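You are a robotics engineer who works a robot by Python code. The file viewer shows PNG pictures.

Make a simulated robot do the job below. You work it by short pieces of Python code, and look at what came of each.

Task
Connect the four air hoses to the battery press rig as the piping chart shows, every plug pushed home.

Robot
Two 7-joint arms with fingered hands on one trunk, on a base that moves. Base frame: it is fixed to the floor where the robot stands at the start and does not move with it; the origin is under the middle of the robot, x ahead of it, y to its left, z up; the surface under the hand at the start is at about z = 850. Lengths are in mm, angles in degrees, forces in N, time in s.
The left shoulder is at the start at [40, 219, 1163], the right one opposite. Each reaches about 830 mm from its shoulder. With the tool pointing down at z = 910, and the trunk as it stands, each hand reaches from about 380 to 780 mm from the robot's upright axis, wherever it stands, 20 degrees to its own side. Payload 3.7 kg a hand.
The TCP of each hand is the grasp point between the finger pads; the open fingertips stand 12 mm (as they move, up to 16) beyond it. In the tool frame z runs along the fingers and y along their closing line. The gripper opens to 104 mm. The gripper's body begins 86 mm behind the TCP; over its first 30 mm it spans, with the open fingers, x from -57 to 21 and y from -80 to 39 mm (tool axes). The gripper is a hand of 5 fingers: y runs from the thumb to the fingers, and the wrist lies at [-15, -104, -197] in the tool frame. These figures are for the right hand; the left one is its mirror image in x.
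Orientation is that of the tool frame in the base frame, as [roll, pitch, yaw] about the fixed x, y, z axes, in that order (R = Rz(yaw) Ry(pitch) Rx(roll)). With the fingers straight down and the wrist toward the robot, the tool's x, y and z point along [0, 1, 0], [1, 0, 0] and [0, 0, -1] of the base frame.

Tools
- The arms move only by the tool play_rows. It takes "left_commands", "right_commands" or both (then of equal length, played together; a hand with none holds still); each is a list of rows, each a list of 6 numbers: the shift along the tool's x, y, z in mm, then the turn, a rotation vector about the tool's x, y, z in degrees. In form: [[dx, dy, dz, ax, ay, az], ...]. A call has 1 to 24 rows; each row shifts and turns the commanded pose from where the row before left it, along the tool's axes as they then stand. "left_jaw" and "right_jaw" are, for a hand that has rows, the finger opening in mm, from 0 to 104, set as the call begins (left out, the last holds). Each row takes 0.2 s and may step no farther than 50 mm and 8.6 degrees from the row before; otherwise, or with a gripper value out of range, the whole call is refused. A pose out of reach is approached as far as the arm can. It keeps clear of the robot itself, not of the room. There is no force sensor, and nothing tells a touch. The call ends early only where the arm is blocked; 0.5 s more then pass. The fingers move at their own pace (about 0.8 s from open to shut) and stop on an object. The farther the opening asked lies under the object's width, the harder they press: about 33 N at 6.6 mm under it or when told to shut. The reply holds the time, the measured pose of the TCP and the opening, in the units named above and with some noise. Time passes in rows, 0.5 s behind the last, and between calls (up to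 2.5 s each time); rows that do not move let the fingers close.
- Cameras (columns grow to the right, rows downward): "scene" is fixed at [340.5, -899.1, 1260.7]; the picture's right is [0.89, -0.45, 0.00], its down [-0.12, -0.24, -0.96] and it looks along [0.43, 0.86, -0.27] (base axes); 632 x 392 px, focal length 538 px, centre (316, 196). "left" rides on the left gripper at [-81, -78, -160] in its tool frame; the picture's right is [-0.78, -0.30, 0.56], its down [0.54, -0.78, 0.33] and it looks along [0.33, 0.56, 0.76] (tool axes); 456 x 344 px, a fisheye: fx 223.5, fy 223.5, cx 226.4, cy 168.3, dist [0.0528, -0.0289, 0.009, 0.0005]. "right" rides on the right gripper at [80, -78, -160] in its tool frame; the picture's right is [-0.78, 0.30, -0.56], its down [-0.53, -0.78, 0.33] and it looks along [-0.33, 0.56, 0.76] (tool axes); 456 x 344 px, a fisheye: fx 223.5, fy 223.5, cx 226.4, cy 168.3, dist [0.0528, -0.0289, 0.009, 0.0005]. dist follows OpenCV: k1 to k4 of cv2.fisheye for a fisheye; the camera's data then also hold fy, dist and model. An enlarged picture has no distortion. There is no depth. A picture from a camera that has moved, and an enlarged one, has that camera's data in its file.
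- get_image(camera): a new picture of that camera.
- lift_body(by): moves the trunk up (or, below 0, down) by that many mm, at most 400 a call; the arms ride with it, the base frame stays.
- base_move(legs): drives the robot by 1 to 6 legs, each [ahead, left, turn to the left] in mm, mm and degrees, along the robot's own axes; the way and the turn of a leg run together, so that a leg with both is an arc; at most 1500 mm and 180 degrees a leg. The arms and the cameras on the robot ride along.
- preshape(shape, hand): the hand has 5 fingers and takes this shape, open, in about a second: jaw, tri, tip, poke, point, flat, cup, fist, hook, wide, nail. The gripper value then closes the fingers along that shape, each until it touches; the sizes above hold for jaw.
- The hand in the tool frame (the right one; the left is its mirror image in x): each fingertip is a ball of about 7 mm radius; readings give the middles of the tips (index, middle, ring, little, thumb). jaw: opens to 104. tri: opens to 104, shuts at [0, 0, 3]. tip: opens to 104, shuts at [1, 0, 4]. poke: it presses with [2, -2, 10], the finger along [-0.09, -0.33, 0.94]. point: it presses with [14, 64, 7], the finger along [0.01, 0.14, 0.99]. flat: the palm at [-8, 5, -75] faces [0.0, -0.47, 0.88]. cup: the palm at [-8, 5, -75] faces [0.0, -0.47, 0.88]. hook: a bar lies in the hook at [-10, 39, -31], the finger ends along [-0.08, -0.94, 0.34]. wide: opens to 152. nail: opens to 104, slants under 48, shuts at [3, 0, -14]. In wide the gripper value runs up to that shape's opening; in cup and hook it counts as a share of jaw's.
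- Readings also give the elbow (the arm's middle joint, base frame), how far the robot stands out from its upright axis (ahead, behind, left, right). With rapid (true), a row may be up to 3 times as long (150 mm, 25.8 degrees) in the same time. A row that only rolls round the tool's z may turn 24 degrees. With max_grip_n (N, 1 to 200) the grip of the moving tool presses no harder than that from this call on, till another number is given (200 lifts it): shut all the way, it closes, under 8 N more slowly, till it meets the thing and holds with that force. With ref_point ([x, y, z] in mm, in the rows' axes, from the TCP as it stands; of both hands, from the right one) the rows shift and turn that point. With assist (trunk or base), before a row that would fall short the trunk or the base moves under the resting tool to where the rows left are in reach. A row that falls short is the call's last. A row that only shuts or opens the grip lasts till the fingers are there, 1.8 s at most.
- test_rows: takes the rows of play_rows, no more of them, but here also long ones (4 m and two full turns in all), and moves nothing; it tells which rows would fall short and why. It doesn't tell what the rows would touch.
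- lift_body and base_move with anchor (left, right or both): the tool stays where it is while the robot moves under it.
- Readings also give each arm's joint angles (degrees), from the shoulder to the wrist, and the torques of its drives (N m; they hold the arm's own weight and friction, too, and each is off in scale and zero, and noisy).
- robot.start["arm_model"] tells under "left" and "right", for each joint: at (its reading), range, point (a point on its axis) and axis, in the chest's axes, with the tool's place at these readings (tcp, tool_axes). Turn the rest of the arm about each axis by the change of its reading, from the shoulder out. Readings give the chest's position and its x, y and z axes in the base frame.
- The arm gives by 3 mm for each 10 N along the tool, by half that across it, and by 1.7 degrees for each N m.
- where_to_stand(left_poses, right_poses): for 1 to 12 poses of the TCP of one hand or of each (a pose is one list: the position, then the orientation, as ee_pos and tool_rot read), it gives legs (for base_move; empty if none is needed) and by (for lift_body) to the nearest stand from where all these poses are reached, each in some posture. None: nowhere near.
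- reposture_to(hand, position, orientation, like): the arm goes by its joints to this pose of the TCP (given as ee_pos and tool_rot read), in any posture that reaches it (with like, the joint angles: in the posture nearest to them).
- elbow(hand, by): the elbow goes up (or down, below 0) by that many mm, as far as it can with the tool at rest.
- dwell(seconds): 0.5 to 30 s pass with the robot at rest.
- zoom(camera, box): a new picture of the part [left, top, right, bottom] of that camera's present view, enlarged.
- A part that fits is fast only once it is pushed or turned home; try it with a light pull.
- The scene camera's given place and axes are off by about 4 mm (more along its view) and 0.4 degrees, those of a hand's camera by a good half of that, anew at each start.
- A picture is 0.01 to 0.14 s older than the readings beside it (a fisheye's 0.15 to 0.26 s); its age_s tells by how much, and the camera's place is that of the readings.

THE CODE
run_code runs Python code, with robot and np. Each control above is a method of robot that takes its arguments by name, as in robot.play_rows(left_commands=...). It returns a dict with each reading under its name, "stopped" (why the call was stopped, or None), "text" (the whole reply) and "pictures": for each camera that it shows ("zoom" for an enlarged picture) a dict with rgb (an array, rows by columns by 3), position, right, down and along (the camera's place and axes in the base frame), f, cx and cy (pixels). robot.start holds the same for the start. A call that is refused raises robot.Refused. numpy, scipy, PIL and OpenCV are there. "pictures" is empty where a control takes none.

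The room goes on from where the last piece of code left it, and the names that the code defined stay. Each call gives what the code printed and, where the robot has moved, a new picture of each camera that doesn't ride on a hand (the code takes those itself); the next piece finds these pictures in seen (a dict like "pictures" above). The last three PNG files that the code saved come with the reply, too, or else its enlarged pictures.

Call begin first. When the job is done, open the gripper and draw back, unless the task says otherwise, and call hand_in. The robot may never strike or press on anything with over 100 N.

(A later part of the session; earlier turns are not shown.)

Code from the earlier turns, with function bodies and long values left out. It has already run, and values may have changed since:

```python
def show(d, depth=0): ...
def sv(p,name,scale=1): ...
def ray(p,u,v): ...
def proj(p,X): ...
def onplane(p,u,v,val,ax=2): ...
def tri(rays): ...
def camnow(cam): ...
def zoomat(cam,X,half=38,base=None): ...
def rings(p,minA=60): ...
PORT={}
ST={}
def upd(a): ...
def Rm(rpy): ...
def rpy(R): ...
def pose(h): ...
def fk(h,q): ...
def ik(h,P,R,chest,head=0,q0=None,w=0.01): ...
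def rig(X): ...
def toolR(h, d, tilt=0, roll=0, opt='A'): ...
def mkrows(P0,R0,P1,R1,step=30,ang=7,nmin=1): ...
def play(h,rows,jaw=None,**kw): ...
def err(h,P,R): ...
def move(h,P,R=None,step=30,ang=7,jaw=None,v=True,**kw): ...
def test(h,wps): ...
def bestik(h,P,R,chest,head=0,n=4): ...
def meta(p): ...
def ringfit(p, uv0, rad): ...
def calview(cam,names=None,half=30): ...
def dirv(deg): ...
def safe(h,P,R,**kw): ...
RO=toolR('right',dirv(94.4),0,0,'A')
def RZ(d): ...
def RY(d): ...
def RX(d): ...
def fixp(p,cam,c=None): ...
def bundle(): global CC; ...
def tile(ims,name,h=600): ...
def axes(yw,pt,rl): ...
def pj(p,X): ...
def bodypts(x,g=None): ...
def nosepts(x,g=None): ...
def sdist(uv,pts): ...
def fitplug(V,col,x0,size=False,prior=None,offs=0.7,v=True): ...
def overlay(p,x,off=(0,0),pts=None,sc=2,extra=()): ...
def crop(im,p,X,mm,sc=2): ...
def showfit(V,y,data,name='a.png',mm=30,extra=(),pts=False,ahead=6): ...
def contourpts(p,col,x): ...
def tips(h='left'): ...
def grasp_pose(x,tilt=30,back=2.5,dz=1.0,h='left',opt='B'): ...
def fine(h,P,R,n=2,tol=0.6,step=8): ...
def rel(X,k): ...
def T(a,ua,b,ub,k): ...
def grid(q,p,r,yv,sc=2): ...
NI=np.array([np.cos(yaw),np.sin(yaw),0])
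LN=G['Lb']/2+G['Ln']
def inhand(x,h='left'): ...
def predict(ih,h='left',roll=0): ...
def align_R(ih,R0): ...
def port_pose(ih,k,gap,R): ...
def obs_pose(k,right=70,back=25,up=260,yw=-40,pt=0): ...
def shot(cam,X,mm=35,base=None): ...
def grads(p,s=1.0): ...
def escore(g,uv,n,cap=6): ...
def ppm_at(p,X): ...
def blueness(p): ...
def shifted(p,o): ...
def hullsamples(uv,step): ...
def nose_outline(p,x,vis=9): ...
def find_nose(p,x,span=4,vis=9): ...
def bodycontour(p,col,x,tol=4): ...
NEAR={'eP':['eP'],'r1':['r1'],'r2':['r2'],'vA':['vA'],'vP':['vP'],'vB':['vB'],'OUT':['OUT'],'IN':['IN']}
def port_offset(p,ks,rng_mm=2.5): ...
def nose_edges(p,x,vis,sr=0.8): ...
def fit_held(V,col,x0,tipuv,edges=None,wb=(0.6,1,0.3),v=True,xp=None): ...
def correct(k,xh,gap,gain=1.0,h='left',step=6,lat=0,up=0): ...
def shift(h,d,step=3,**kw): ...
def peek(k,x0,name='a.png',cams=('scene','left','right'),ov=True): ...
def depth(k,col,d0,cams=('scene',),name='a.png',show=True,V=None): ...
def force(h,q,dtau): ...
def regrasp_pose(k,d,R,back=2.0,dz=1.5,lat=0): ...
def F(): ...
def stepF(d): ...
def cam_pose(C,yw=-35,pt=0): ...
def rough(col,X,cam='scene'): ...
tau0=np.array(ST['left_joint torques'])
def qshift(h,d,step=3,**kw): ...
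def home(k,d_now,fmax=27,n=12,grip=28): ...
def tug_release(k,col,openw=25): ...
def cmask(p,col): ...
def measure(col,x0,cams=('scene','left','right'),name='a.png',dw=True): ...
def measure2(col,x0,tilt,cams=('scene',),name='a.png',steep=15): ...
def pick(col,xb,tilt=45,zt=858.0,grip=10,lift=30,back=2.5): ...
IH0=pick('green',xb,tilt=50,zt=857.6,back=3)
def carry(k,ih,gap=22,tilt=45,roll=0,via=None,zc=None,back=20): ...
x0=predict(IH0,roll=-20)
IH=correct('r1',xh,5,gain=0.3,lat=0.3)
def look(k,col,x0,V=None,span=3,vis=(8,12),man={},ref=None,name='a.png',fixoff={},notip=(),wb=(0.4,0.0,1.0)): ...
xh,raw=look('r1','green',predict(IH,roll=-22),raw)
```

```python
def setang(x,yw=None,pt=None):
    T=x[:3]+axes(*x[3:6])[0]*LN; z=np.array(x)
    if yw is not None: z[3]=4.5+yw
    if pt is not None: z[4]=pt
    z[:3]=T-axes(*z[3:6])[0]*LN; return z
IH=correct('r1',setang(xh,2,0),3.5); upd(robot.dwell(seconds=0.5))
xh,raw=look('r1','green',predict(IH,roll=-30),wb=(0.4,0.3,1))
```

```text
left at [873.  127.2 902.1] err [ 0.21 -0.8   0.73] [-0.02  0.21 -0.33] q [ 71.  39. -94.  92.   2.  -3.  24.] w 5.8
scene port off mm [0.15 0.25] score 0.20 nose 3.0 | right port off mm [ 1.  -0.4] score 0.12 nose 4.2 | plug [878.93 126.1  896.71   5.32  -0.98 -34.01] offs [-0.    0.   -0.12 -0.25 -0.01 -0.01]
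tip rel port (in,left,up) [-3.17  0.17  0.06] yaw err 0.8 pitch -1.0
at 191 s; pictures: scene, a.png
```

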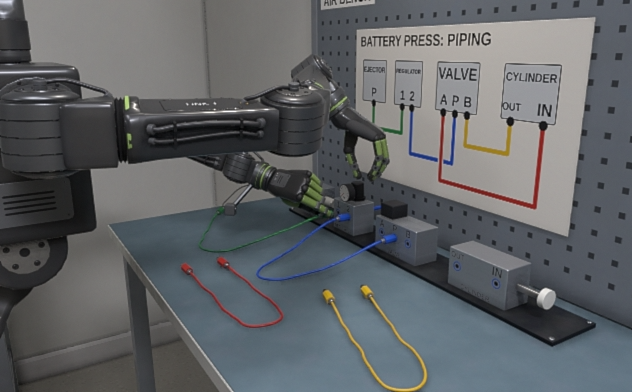

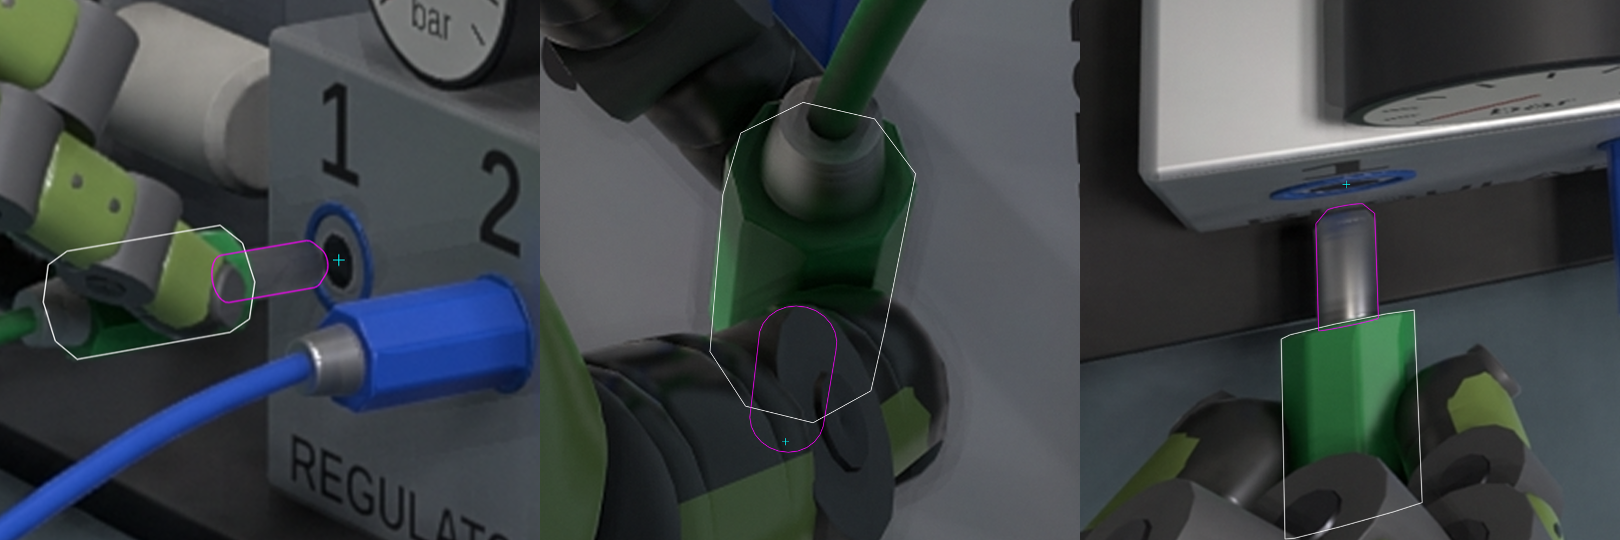

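```python
def enter(k,xh,d=12):
    global tau0,IH
    IH=inhand(xh)
    shift('left',NI*2.5,step=3); tau0=np.array(ST['left_joint torques'])
    shift('left',NI*(d-2.5),step=3); print(F(),np.round(ST['left_joint angles']))
    upd(robot.dwell(seconds=0.5))
    return peek(k,predict(IH,roll=xh[5]))
raw=enter('r1',xh)
```

```text
moved (in,left,up) [2.26 0.72 0.  ] w 5.6 tips [-1.0, 11.9, 4.9] [-1.2, -11.8, 3.2]
moved (in,left,up) [ 8.33 -1.26 -0.4 ] w 6.4 tips [-1.1, 12.3, 4.5] [-1.2, -11.8, 3.2]
[3.38 0.81 0.72] [ 72.  38. -95.  89.   2.  -1.  25.]
pred tip [ 7.53 -0.05 -0.41]
at 193 s; pictures: scene, a.png
```

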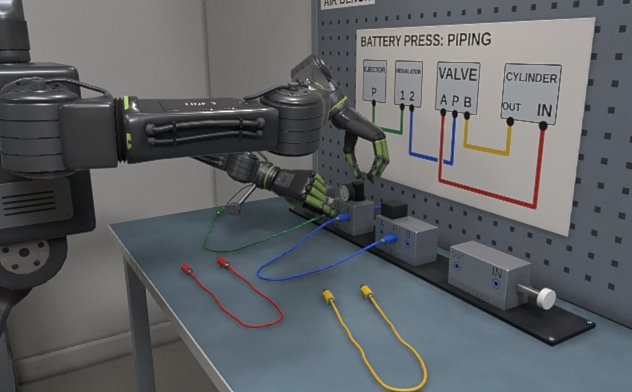

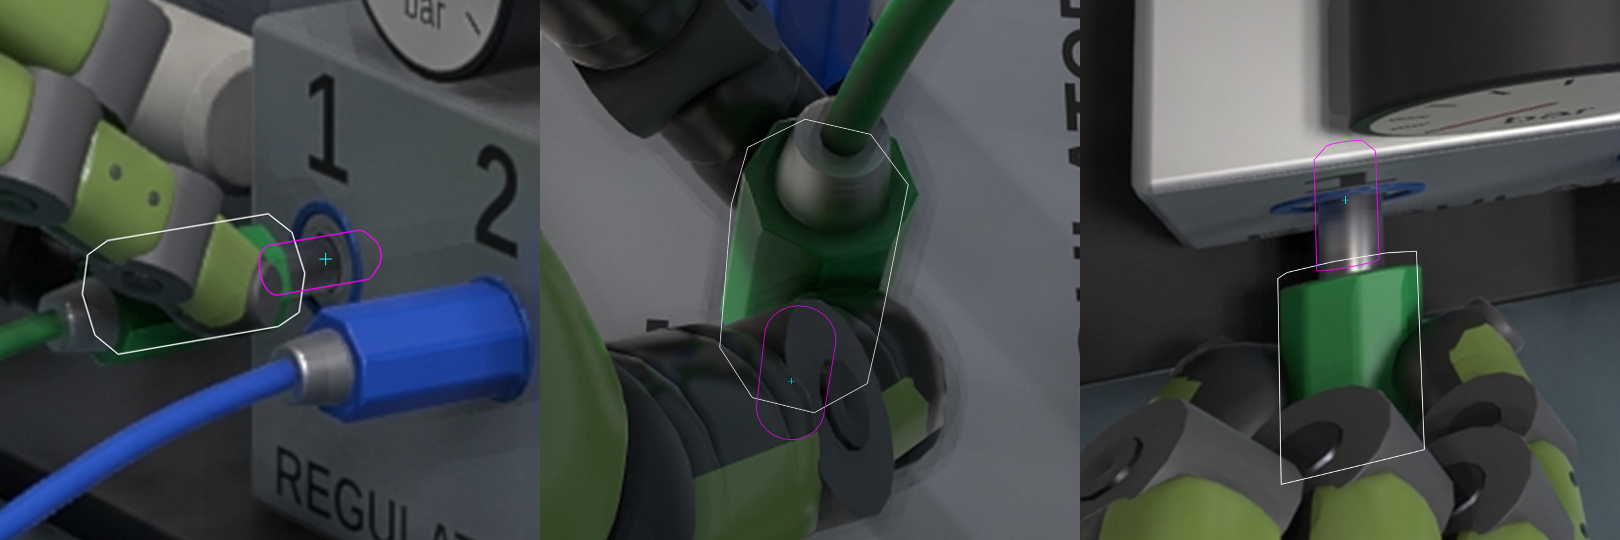

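```python
raw=home('r1',6.3)
```

```text
start -24.78932792930078 [ 4.2  -0.54  0.38]
  F [3.73 0.52 1.35] tips [-20.72   0.01   2.38] adv 4.1
  F [ 8.84 -1.9   0.39] tips [-21.46   0.13   2.51] adv 3.3
  F [15.94 -3.4  -0.5 ] tips [-19.31  -1.36   3.03] adv 5.5
  F [21.81 -4.68 -1.4 ] tips [-19.04  -0.38   1.73] adv 5.7
  F [19.98 -2.85 -2.15] tips [-13.63  -1.25   1.31] adv 11.2
pred tip [16.  0.  0.]
at 198 s; pictures: scene, a.png
```

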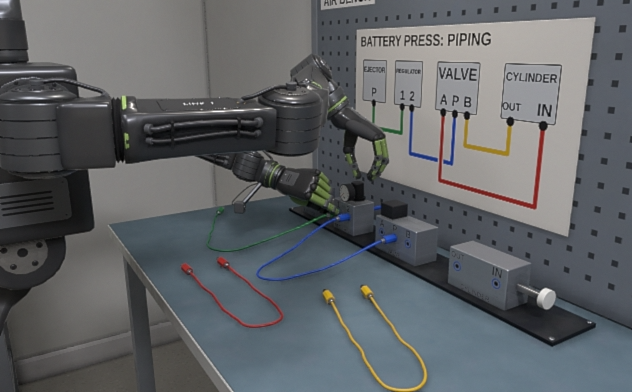

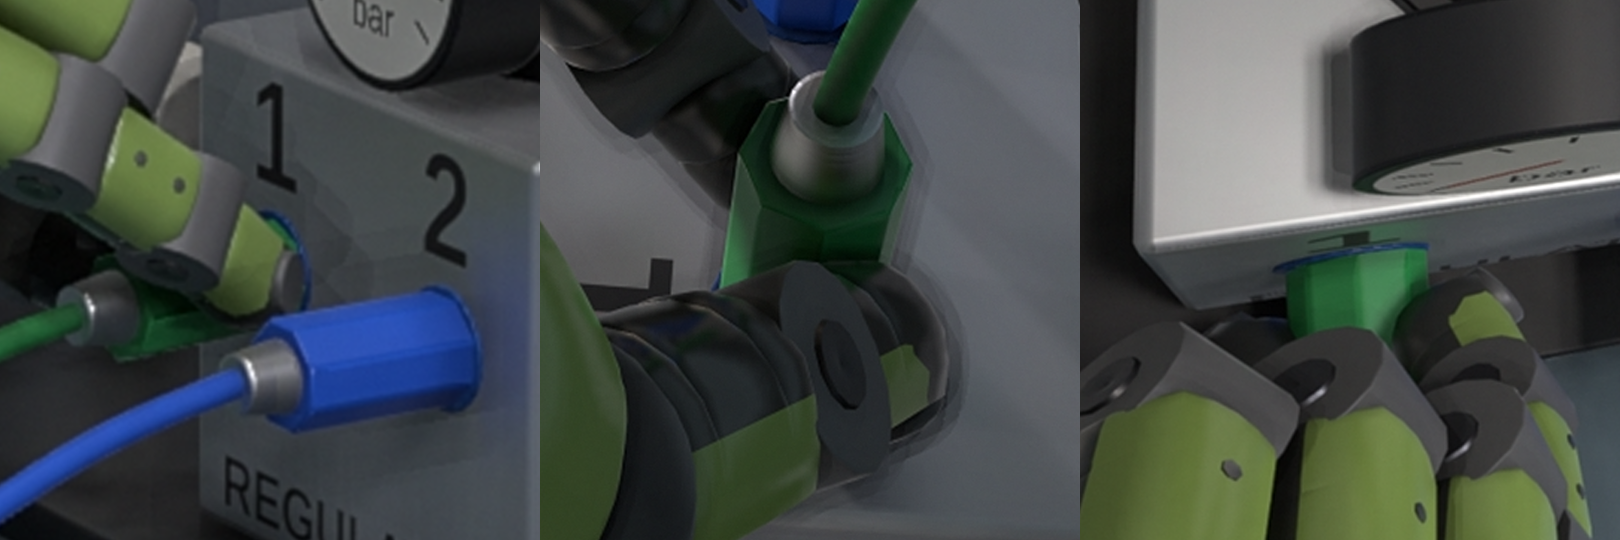

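```python
tug_release('r1','green')
S1=fixp(camnow('scene'),'scene')
q=shot('scene',[714,395,855],50); sv(q,'b.png')
```

```text
pull [-8.88  2.66  2.85] tips moved -1.8
at 206 s; pictures: scene, a.png, b.png
```

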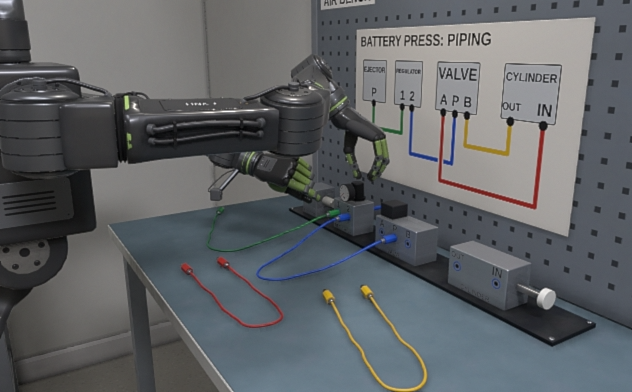

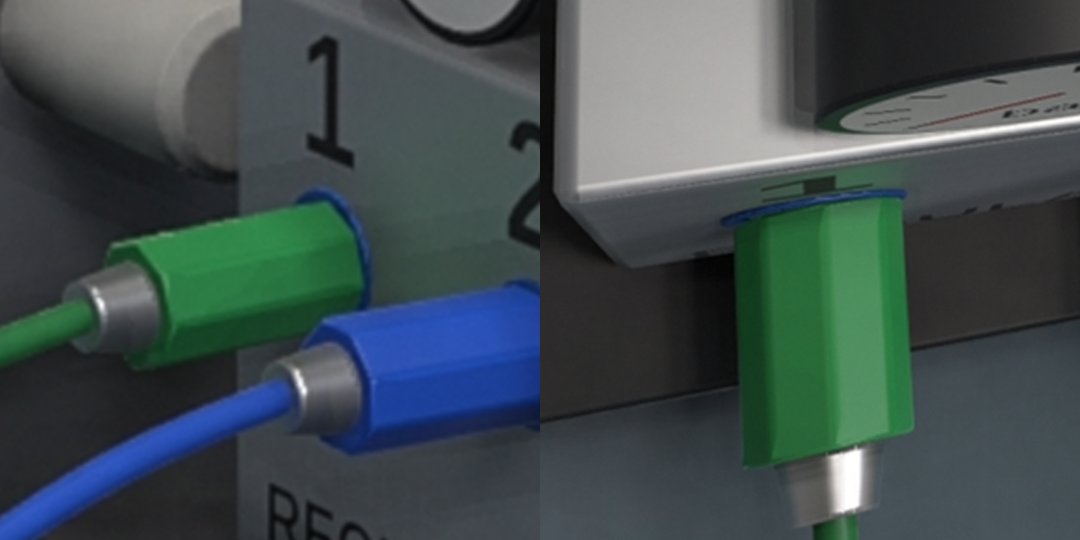

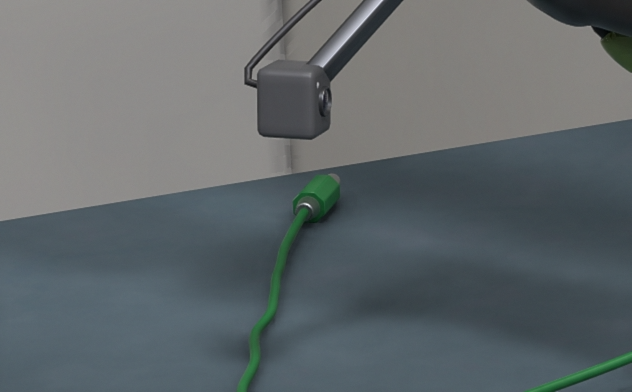

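```python
p,r=pose('left'); safe('left',p+[-20,20,30],toolR('left',dirv(20),40,0,'B'))
xb=measure2('green',[715,398,854.6,54,0,0],42)
```

```text
left at [821.1 144.7 971.2] err [-1.8 -0.4 -0.7] [0.29 0.1  0.06] q [ 115.   30. -125.  111.   41.  -33.   28.] w 25.3
left at [709.5 431.9 933.1] err [ 0.03 -1.02 -1.5 ] [-0.38  0.16 -0.03] q [ 115.   82. -123.  116.   79.  -43.   -7.] w 25.9
left at [706.7 385.4 910.4] err [ 0.52 -0.46  0.8 ] [ 0.16 -0.3   0.27] q [ 101.   72. -124.  135.   16.  -60.   36.] w 25.9
plug [713.61 395.87 854.61  58.05   0.04   1.06] offs [ 2.47  0.26  0.67  1.14 -0.96  0.74]
at 212 s; pictures: scene, a.png
```

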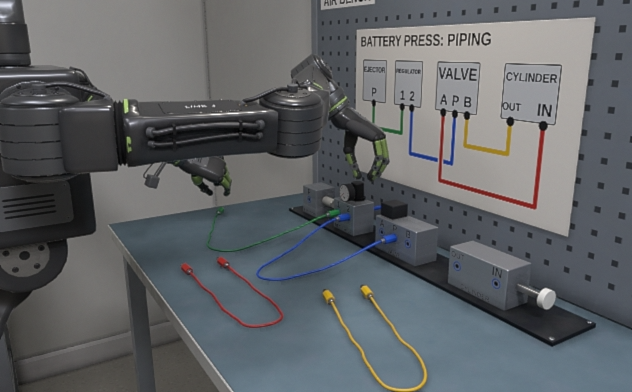

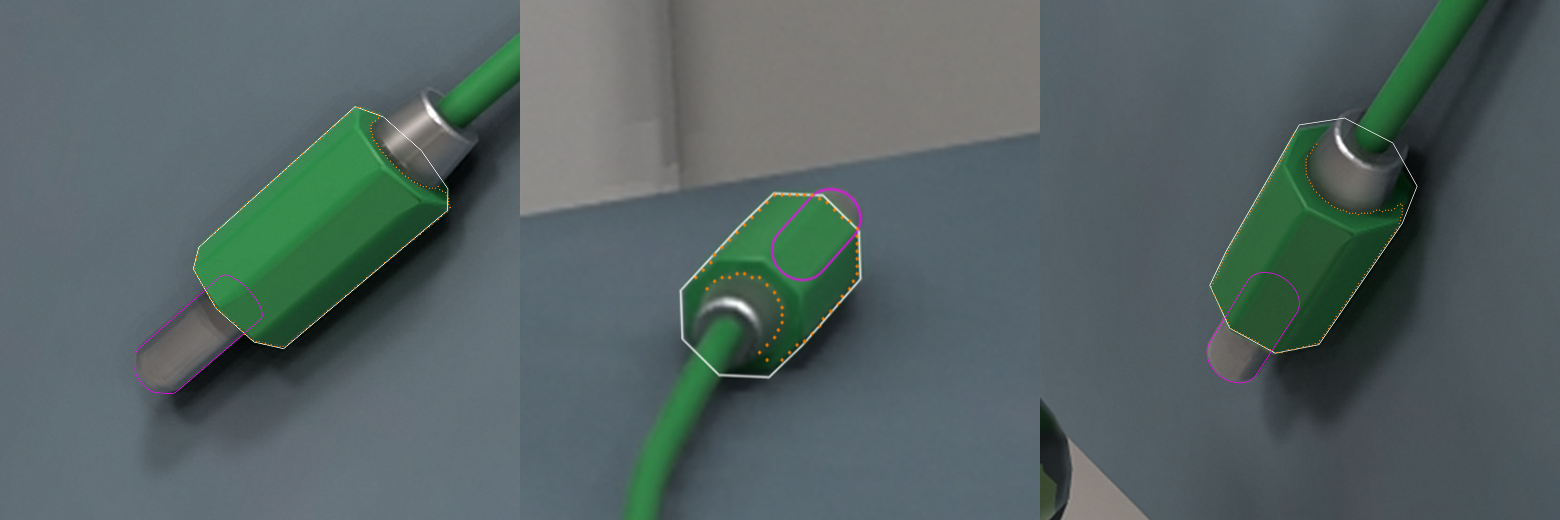

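```python
IH0=pick('green',xb,tilt=43,zt=857.6,back=3)
safe('right',*obs_pose('eP',right=10,back=35,up=285,yw=-25))
print(ST['right_elbow'])
```

```text
left at [711.2 392.4 882.8] err [0.33 0.92 0.79] [-0.29  0.1  -0.11] q [  95.   69. -124.  132.   11.  -62.   42.] w 25.9
left at [710.5 390.6 861. ] err [-0.37 -0.88  0.99] [ 0.21 -0.04 -0.18] q [  92.   68. -124.  130.    7.  -63.   44.] w 26.5
elbow [417.9, 564.9, 1142.8] tips [array([729.09, 382.41, 858.12]), array([693.1 , 403.7 , 858.64])]
w 8.8 [-1.1, 10.0, 4.0] [-0.1, -14.0, 2.8] [713.1 389.5 861.5]
left at [710.3 390.9 889.2] err [-2.8  1.4 -2.3] [0.02 0.42 0.04] q [  94.   69. -122.  132.   11.  -64.   41.] w 7.9
w 7.9 [-1.4, 10.2, 5.3] [-0.1, -14.0, 2.8] pred [711.26 397.48 882.1   58.09  -0.2    0.  ]
right at [ 910.8  143.3 1021. ] err [-0.34  0.35  0.22] [-0.06  0.13 -0.1 ] q [  96.   -9.  -86.   45. -124.   89. -102.] w 10.5
[637.1, -74.3, 1184.8]
at 220 s; pictures: scene, a.png
```

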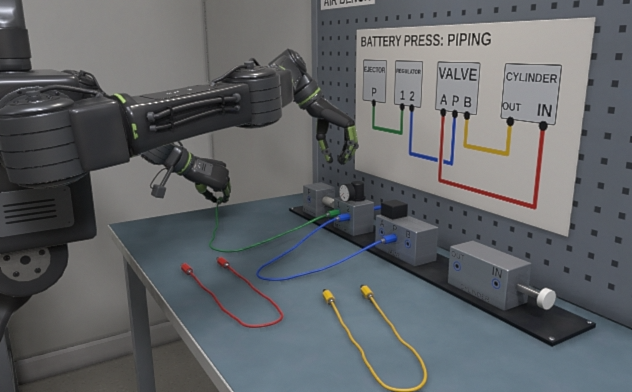

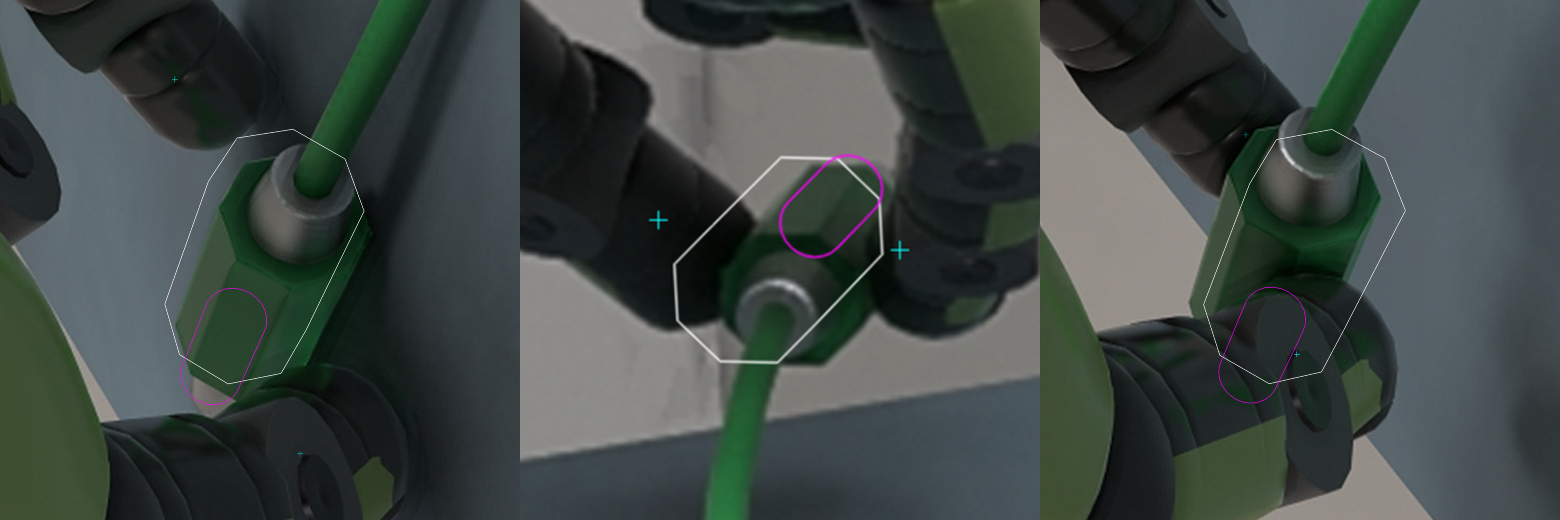

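```python
carry('eP',IH0,tilt=43,roll=0,zc=908)
x0=predict(IH0,roll=0)
xh,raw=look('eP','green',x0,span=6,wb=(0.4,0.3,1))
```

```text
left at [712.1 392.2 908. ] err [-0.1  2.   0. ] [0. 0. 0.] q [ 100.   70. -123.  134.   17.  -64.   38.] w 7.5
left at [824.5 247.7 908.9] err [ 0.03 -1.35  0.9 ] [-0.1   0.39  0.08] q [ 110.   46. -138.  104.   30.   -2.   11.] w 7.5
left at [843.5 251.5 902. ] err [-0.91  0.88 -0.77] [-0.04 -0.4   0.18] q [ 108.   44. -137.  100.   30.   -0.   11.] w 7.5
scene port off mm [0.3  0.55] score 0.23 nose 2.8 | right port off mm [ 2.2  -1.35] score 0.14 nose 2.5 | plug [849.83 252.38 895.    11.84   2.78   3.09] offs [-0.   -0.01 -1.32 -1.05  0.02 -0.03]
tip rel port (in,left,up) [-22.4    2.03   0.61] yaw err 7.3 pitch 2.8
at 226 s; pictures: scene, a.png
```

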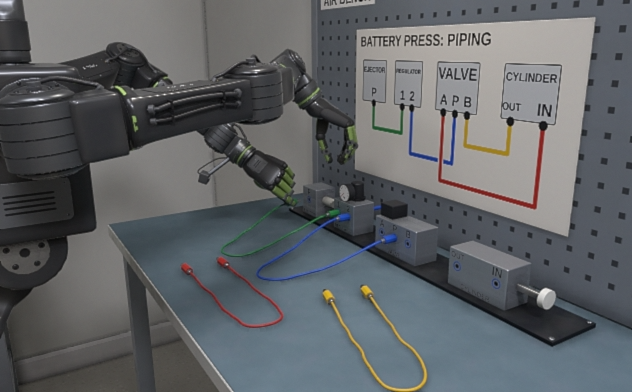

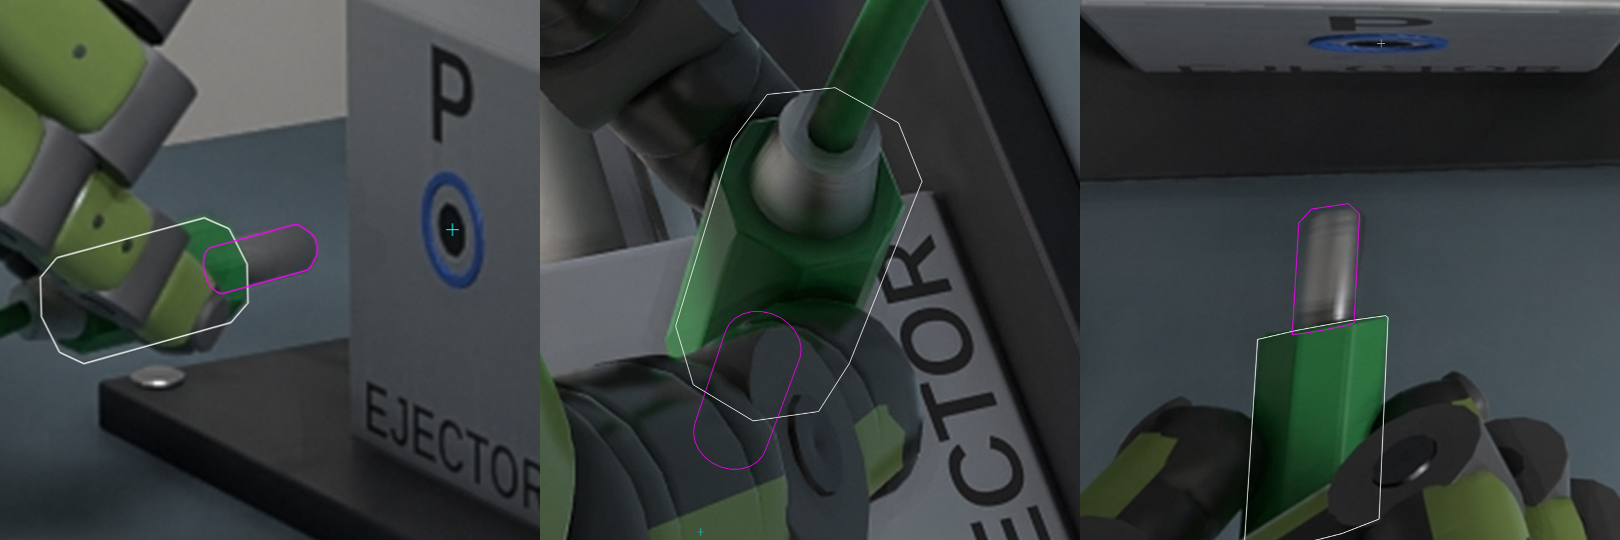

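```python
IH=correct('eP',setang(xh,pt=1),6,gain=0.75); upd(robot.dwell(seconds=0.5))
xh,raw=look('eP','green',predict(IH,roll=xh[5]),wb=(0.4,0.3,1))
```

```text
left at [859.4 255.2 902.8] err [0.31 1.16 0.95] [ 0.11 -0.15  0.07] q [ 110.   39. -143.   92.   30.   12.   13.] w 7.5
scene port off mm [0.3 0.5] score 0.19 nose 1.4 | right port off mm [ 2.15 -1.3 ] score 0.13 nose 5.3 | plug [867.03 254.78 894.91   4.81   2.28   2.11] offs [-0.01  0.   -0.49  0.41  0.    0.  ]
tip rel port (in,left,up) [-4.83 -0.43  0.28] yaw err 0.3 pitch 2.3
at 227 s; pictures: scene, a.png
```

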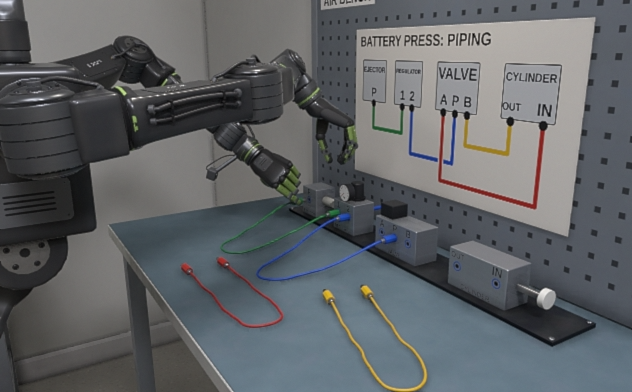

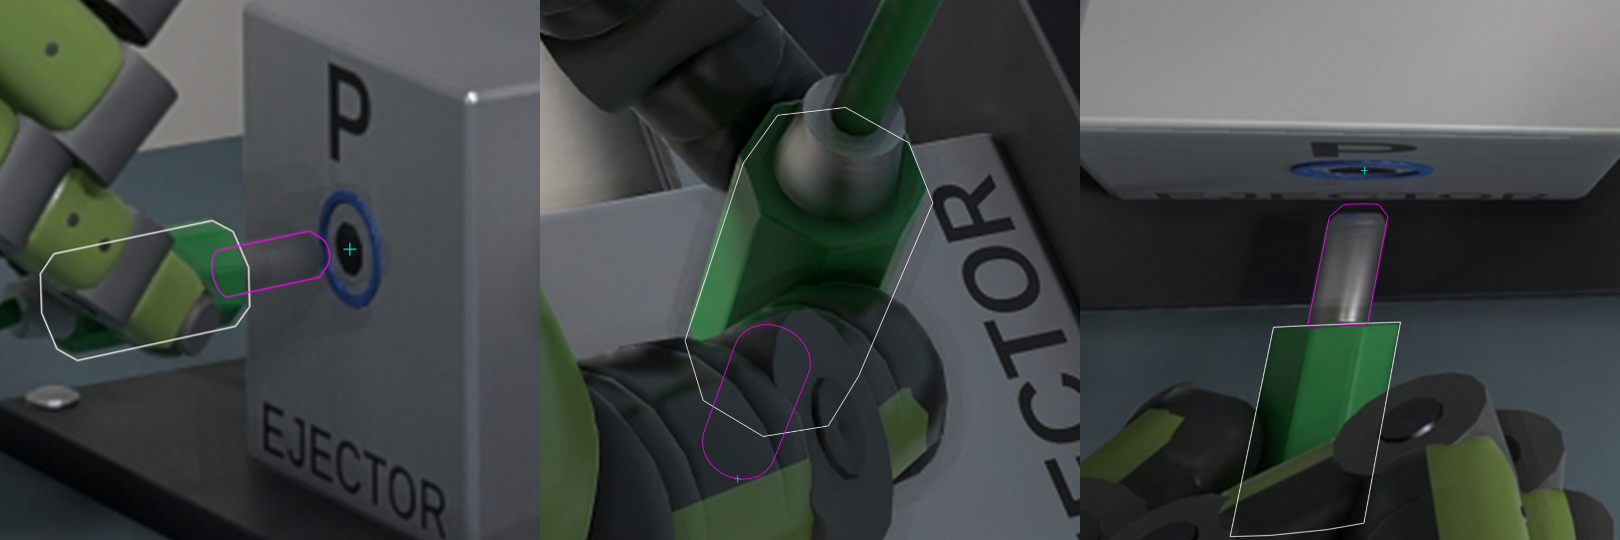

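```python
raw=enter('eP',xh,13.5)
```

```text
moved (in,left,up) [ 1.04 -0.78 -0.2 ] w 7.5 tips [-1.0, 10.5, 5.2] [-0.8, -14.0, 2.7]
moved (in,left,up) [12.26  0.34 -1.2 ] w 7.6 tips [-1.0, 10.5, 5.2] [-1.6, -12.7, 2.4]
[ 3.95  0.23 -0.16] [ 110.   37. -144.   88.   30.   14.   14.]
pred tip [ 8.55 -1.01 -1.45]
at 230 s; pictures: scene, a.png
```

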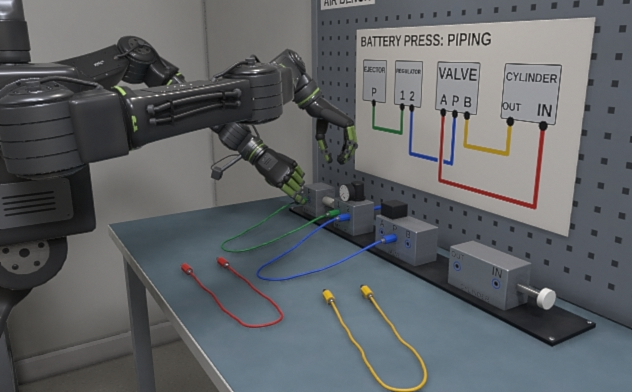

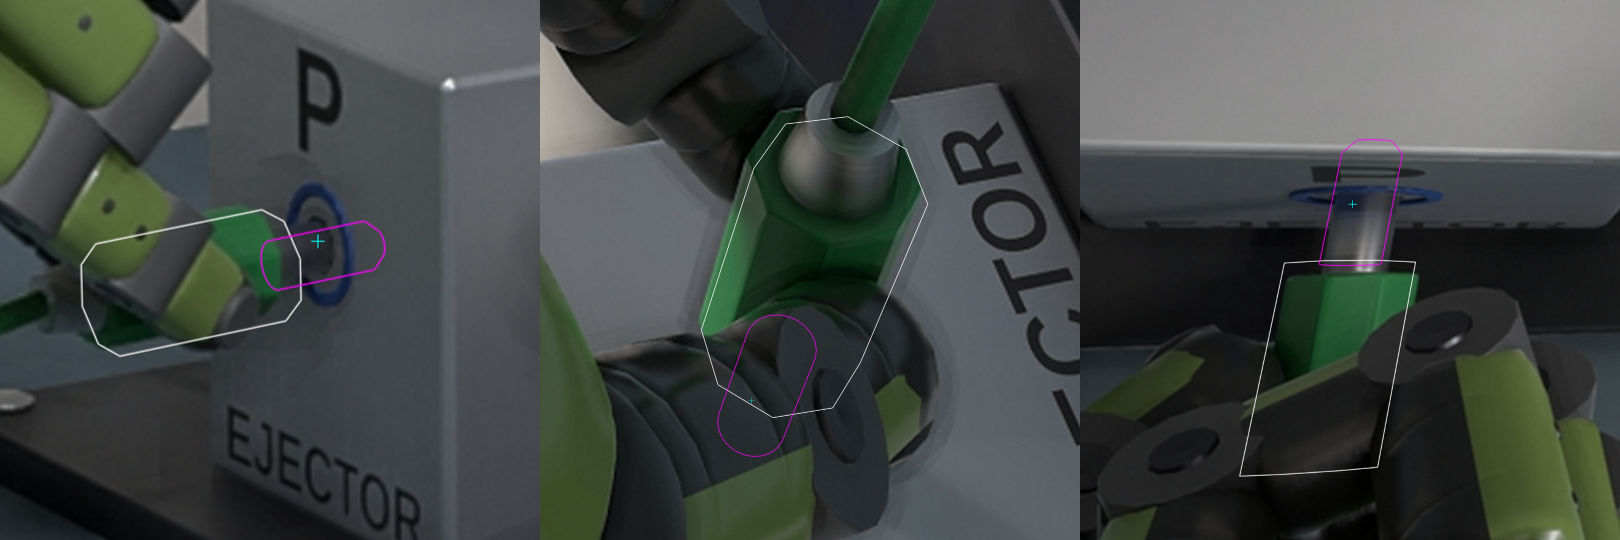

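```python
raw=home('eP',6.3); print(np.round(ST['left_joint angles']))
```

```text
start -25.993119315865357 [2.44 1.04 1.02]
  F [3.79 1.49 1.84] tips [-25.72  -1.22   2.18] adv 0.3
  F [ 6.8  -1.23 -0.67] tips [-21.34   0.22   2.84] adv 4.7
  F [14.53 -1.64 -2.49] tips [-20.85  -0.1    3.04] adv 5.1
  F [18.39 -1.59 -0.74] tips [-22.01   0.65   3.87] adv 4.0
  F [23.01 -2.42 -3.01] tips [-19.94  -1.27   4.11] adv 6.1
  F [24.74 -1.27 -1.5 ] tips [-18.31  -0.07   2.71] adv 7.7
  F [25.45 -2.03 -3.88] tips [-13.47  -1.13   3.15] adv 12.5
pred tip [16.  0.  0.]
[ 107.   35. -140.   82.   16.   18.   28.]
at 236 s; pictures: scene, a.png
```

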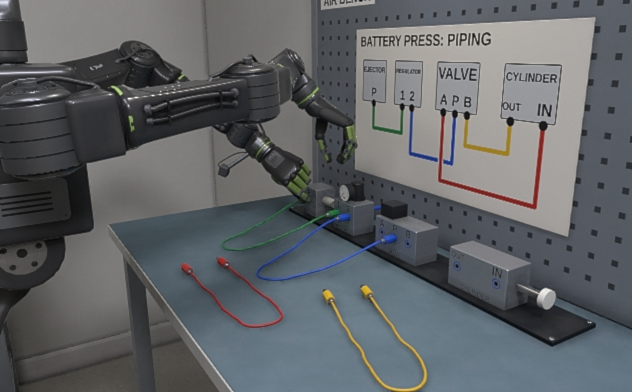

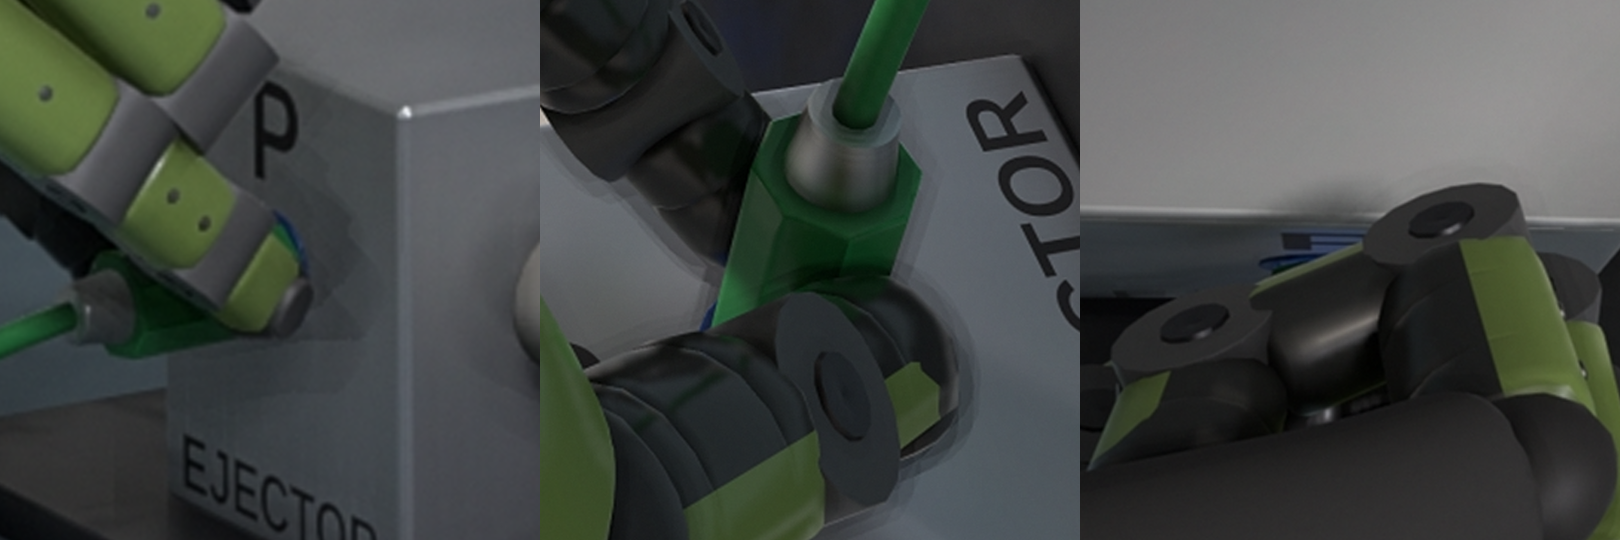

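```python
tug_release('eP','green')
```

```text
pull [-5.93 -1.65  1.72] tips moved -2.3
at 244 s; pictures: scene, a.png
```

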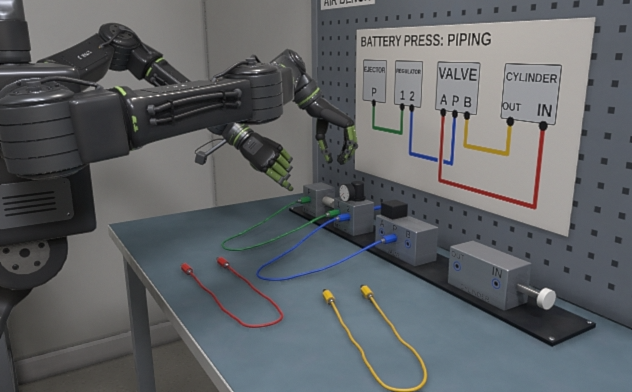

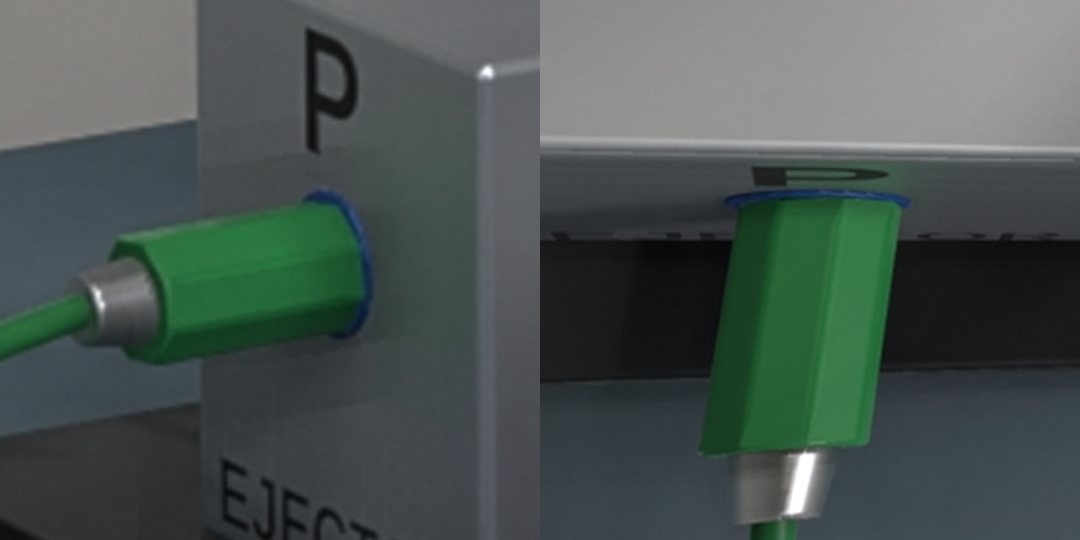

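```python
p,r=pose('right'); safe('right',[870,-130,1080],RZ(-30)@RO)
safe('left',[760,130,1010],toolR('left',dirv(50),35,0,'B'))
a=upd(robot.base_move(legs=[[0,-280,0]]))
print(ST['robot x, y, heading'],pose('left')[0],pose('right')[0],ST['right_elbow'],ST['stands out'])
```

```text
right at [ 870.1 -130.1 1077.8] err [ 0.1 -0.1 -2.2] [ 0.23 -0.44  0.4 ] q [  99.   40.  -82.   93. -119.   97. -102.] w 10.5
left at [ 761.4  129.1 1010.6] err [ 1.4 -0.9  0.6] [ 0.08 -0.06  0.4 ] q [ 121.   19. -119.  119.   55.  -65.   57.] w 28.1
[298.7, -226.3, 4.0] [ 781.6 -150.6 1010.8] [ 890.8 -411.3 1078.4] [620.1, -611.5, 1206.8] [621.0, 344.0, 372.0, 477.0]
at 251 s; pictures: scene
```

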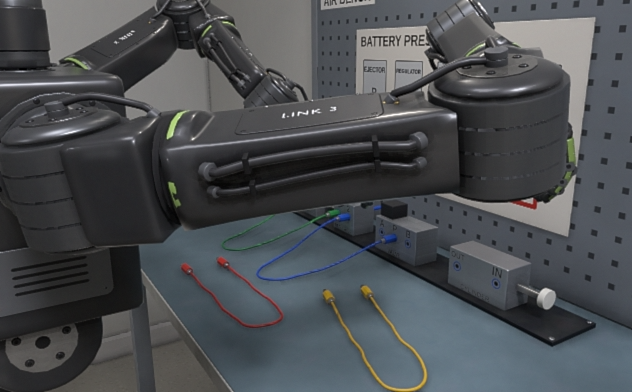

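```python
S1=fixp(camnow('scene'),'scene'); Xy2=onplane(S1,366,291,854.6); Xy1=onplane(S1,328,296,854.6); print(Xy2,Xy1)
xb=measure2('yellow',np.r_[Xy2,80,0,0],43); print(ST['left_elbow'])
```

```text
[ 798.09 -173.12  854.6 ] [ 731.22 -160.56  854.6 ]
left at [ 778.  -142.3  933.4] err [ 0.19  1.86 -1.2 ] [-0.31 -0.04 -0.03] q [ 109.   20. -117.  112.   58.  -71.   83.] w 28.1
left at [ 796.1 -189.5  909.5] err [ 0.62 -1.61 -0.1 ] [-0.05  0.31  0.27] q [  98.   -5. -117.   90.   54.  -95.   72.] w 28.1
plug [ 795.68 -182.28  854.2    77.52    0.13    6.32] offs [ 1.53 -0.45 -0.75 -1.08  1.43  0.43] 
[636.7, -29.8, 1198.0]
at 255 s; pictures: scene, a.png
```

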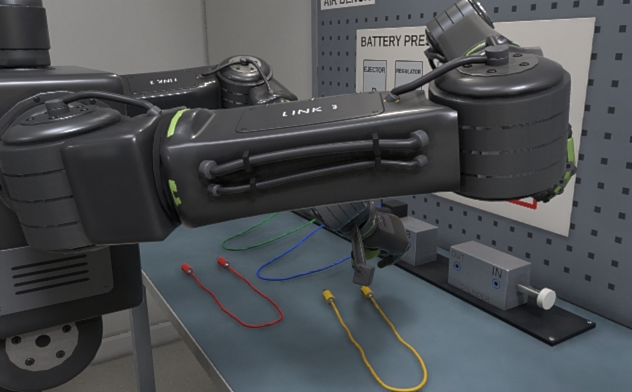

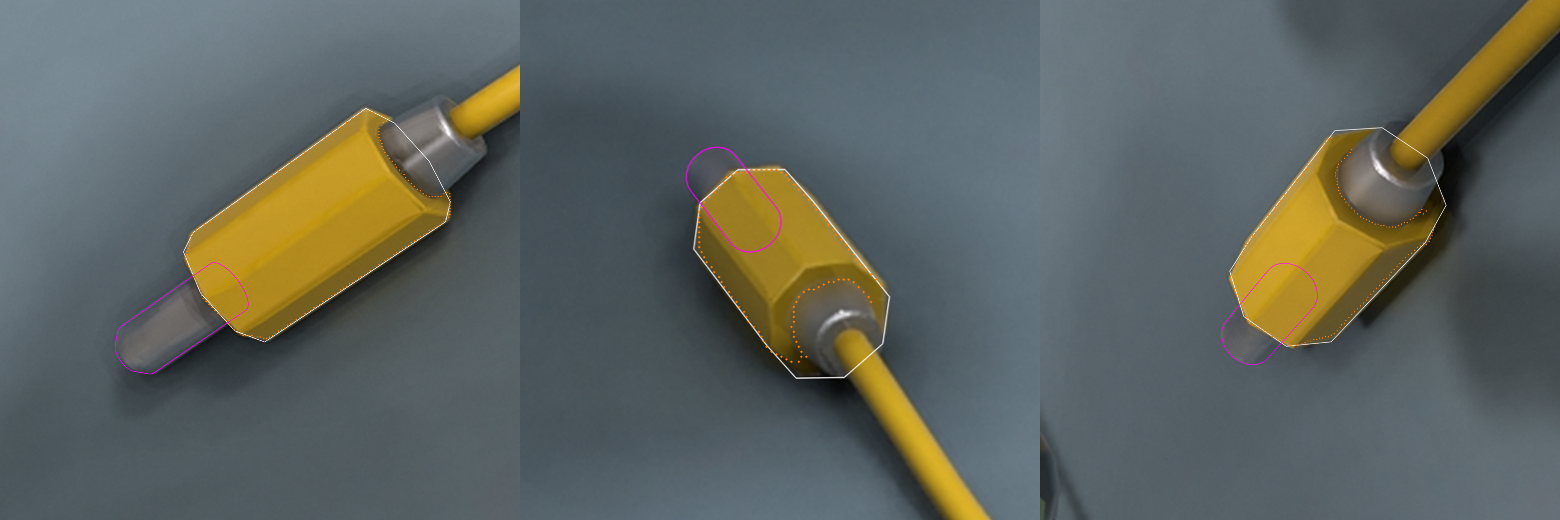

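```python
IH0=pick('yellow',xb,tilt=43,zt=857.8,back=3)
```

```text
left at [ 794.6 -185.6  884.5] err [0.04 1.74 2.29] [ 0.15 -0.26 -0.12] q [  92.   -2. -114.   92.   45.  -97.   70.] w 28.1
left at [ 794.1 -188.3  862. ] err [-0.46 -0.96  1.79] [ 0.15 -0.26 -0.02] q [  86.   -2. -112.   90.   39.  -99.   68.] w 28.1
elbow [640.9, -11.7, 1125.5] tips [array([ 814.88, -190.22,  860.02]), array([ 774.54, -181.84,  860.16])]
w 9.1 [-1.1, 9.6, 3.7] [0.4, -13.1, 3.1] [ 794.1 -188.3  862.1]
left at [ 794.8 -187.8  891.8] err [ 0.7  0.5 -0.3] [0. 0. 0.] q [  88.   -1. -109.   93.   41. -101.   66.] w 9.0
w 9.0 [-1.1, 9.6, 3.7] [0.4, -13.1, 3.1] pred [ 796.38 -181.98  884.5    77.52   -0.      0.  ]
at 263 s; pictures: scene, a.png
```

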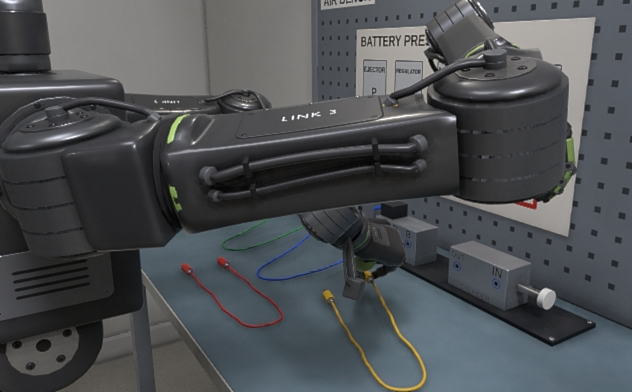

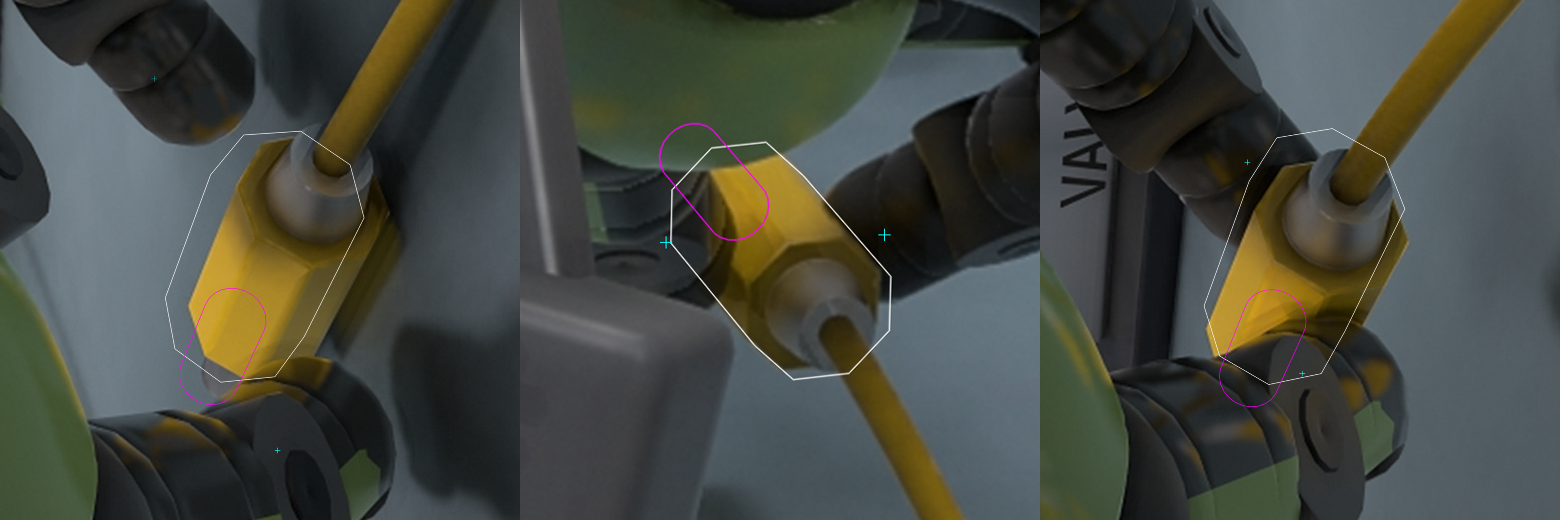

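```python
carry('OUT',IH0,tilt=43,roll=0,zc=910)
safe('right',*obs_pose('OUT',right=0,back=35,up=275,yw=-30)); upd(robot.dwell(seconds=0.5)); print(ST['right_elbow'])
x0=predict(IH0,roll=0)
xh,raw=look('OUT','yellow',x0,span=7,wb=(0.4,0.3,1))
```

```text
left at [ 793.5 -189.3  909.3] err [-1.3 -1.3 -0.7] [0. 0. 0.] q [  90.   -0. -107.   94.   42. -102.   64.] w 9.0
left at [ 864.1 -241.1  910.3] err [1.45 1.11 0.3 ] [ 0.12  0.41 -0.24] q [  99.   18. -120.   96.   34.  -24.   20.] w 9.9
left at [ 883.5 -240.9  904.7] err [ 0.91 -0.26  0.22] [-0.06 -0.11  0.05] q [  98.   16. -120.   91.   34.  -21.   19.] w 9.9
right at [ 940.  -345.  1012.8] err [-0.23 -0.02  0.32] [-0.09  0.04 -0.1 ] q [  94.   26.  -86.   78. -125.   90. -100.] w 10.5
[658.0, -544.4, 1183.8]
scene port off mm [0.  0.3] score 0.38 nose 5.2 | right port off mm [ 2.1  -0.25] score 0.15 nose 2.8 | plug [ 885.77 -237.57  898.08    7.1     3.35    1.53] offs [-0.   -0.    0.15 -0.08  0.01 -0.02]
tip rel port (in,left,up) [-24.87   4.32   2.28] yaw err 2.6 pitch 3.3
at 272 s; pictures: scene, a.png
```

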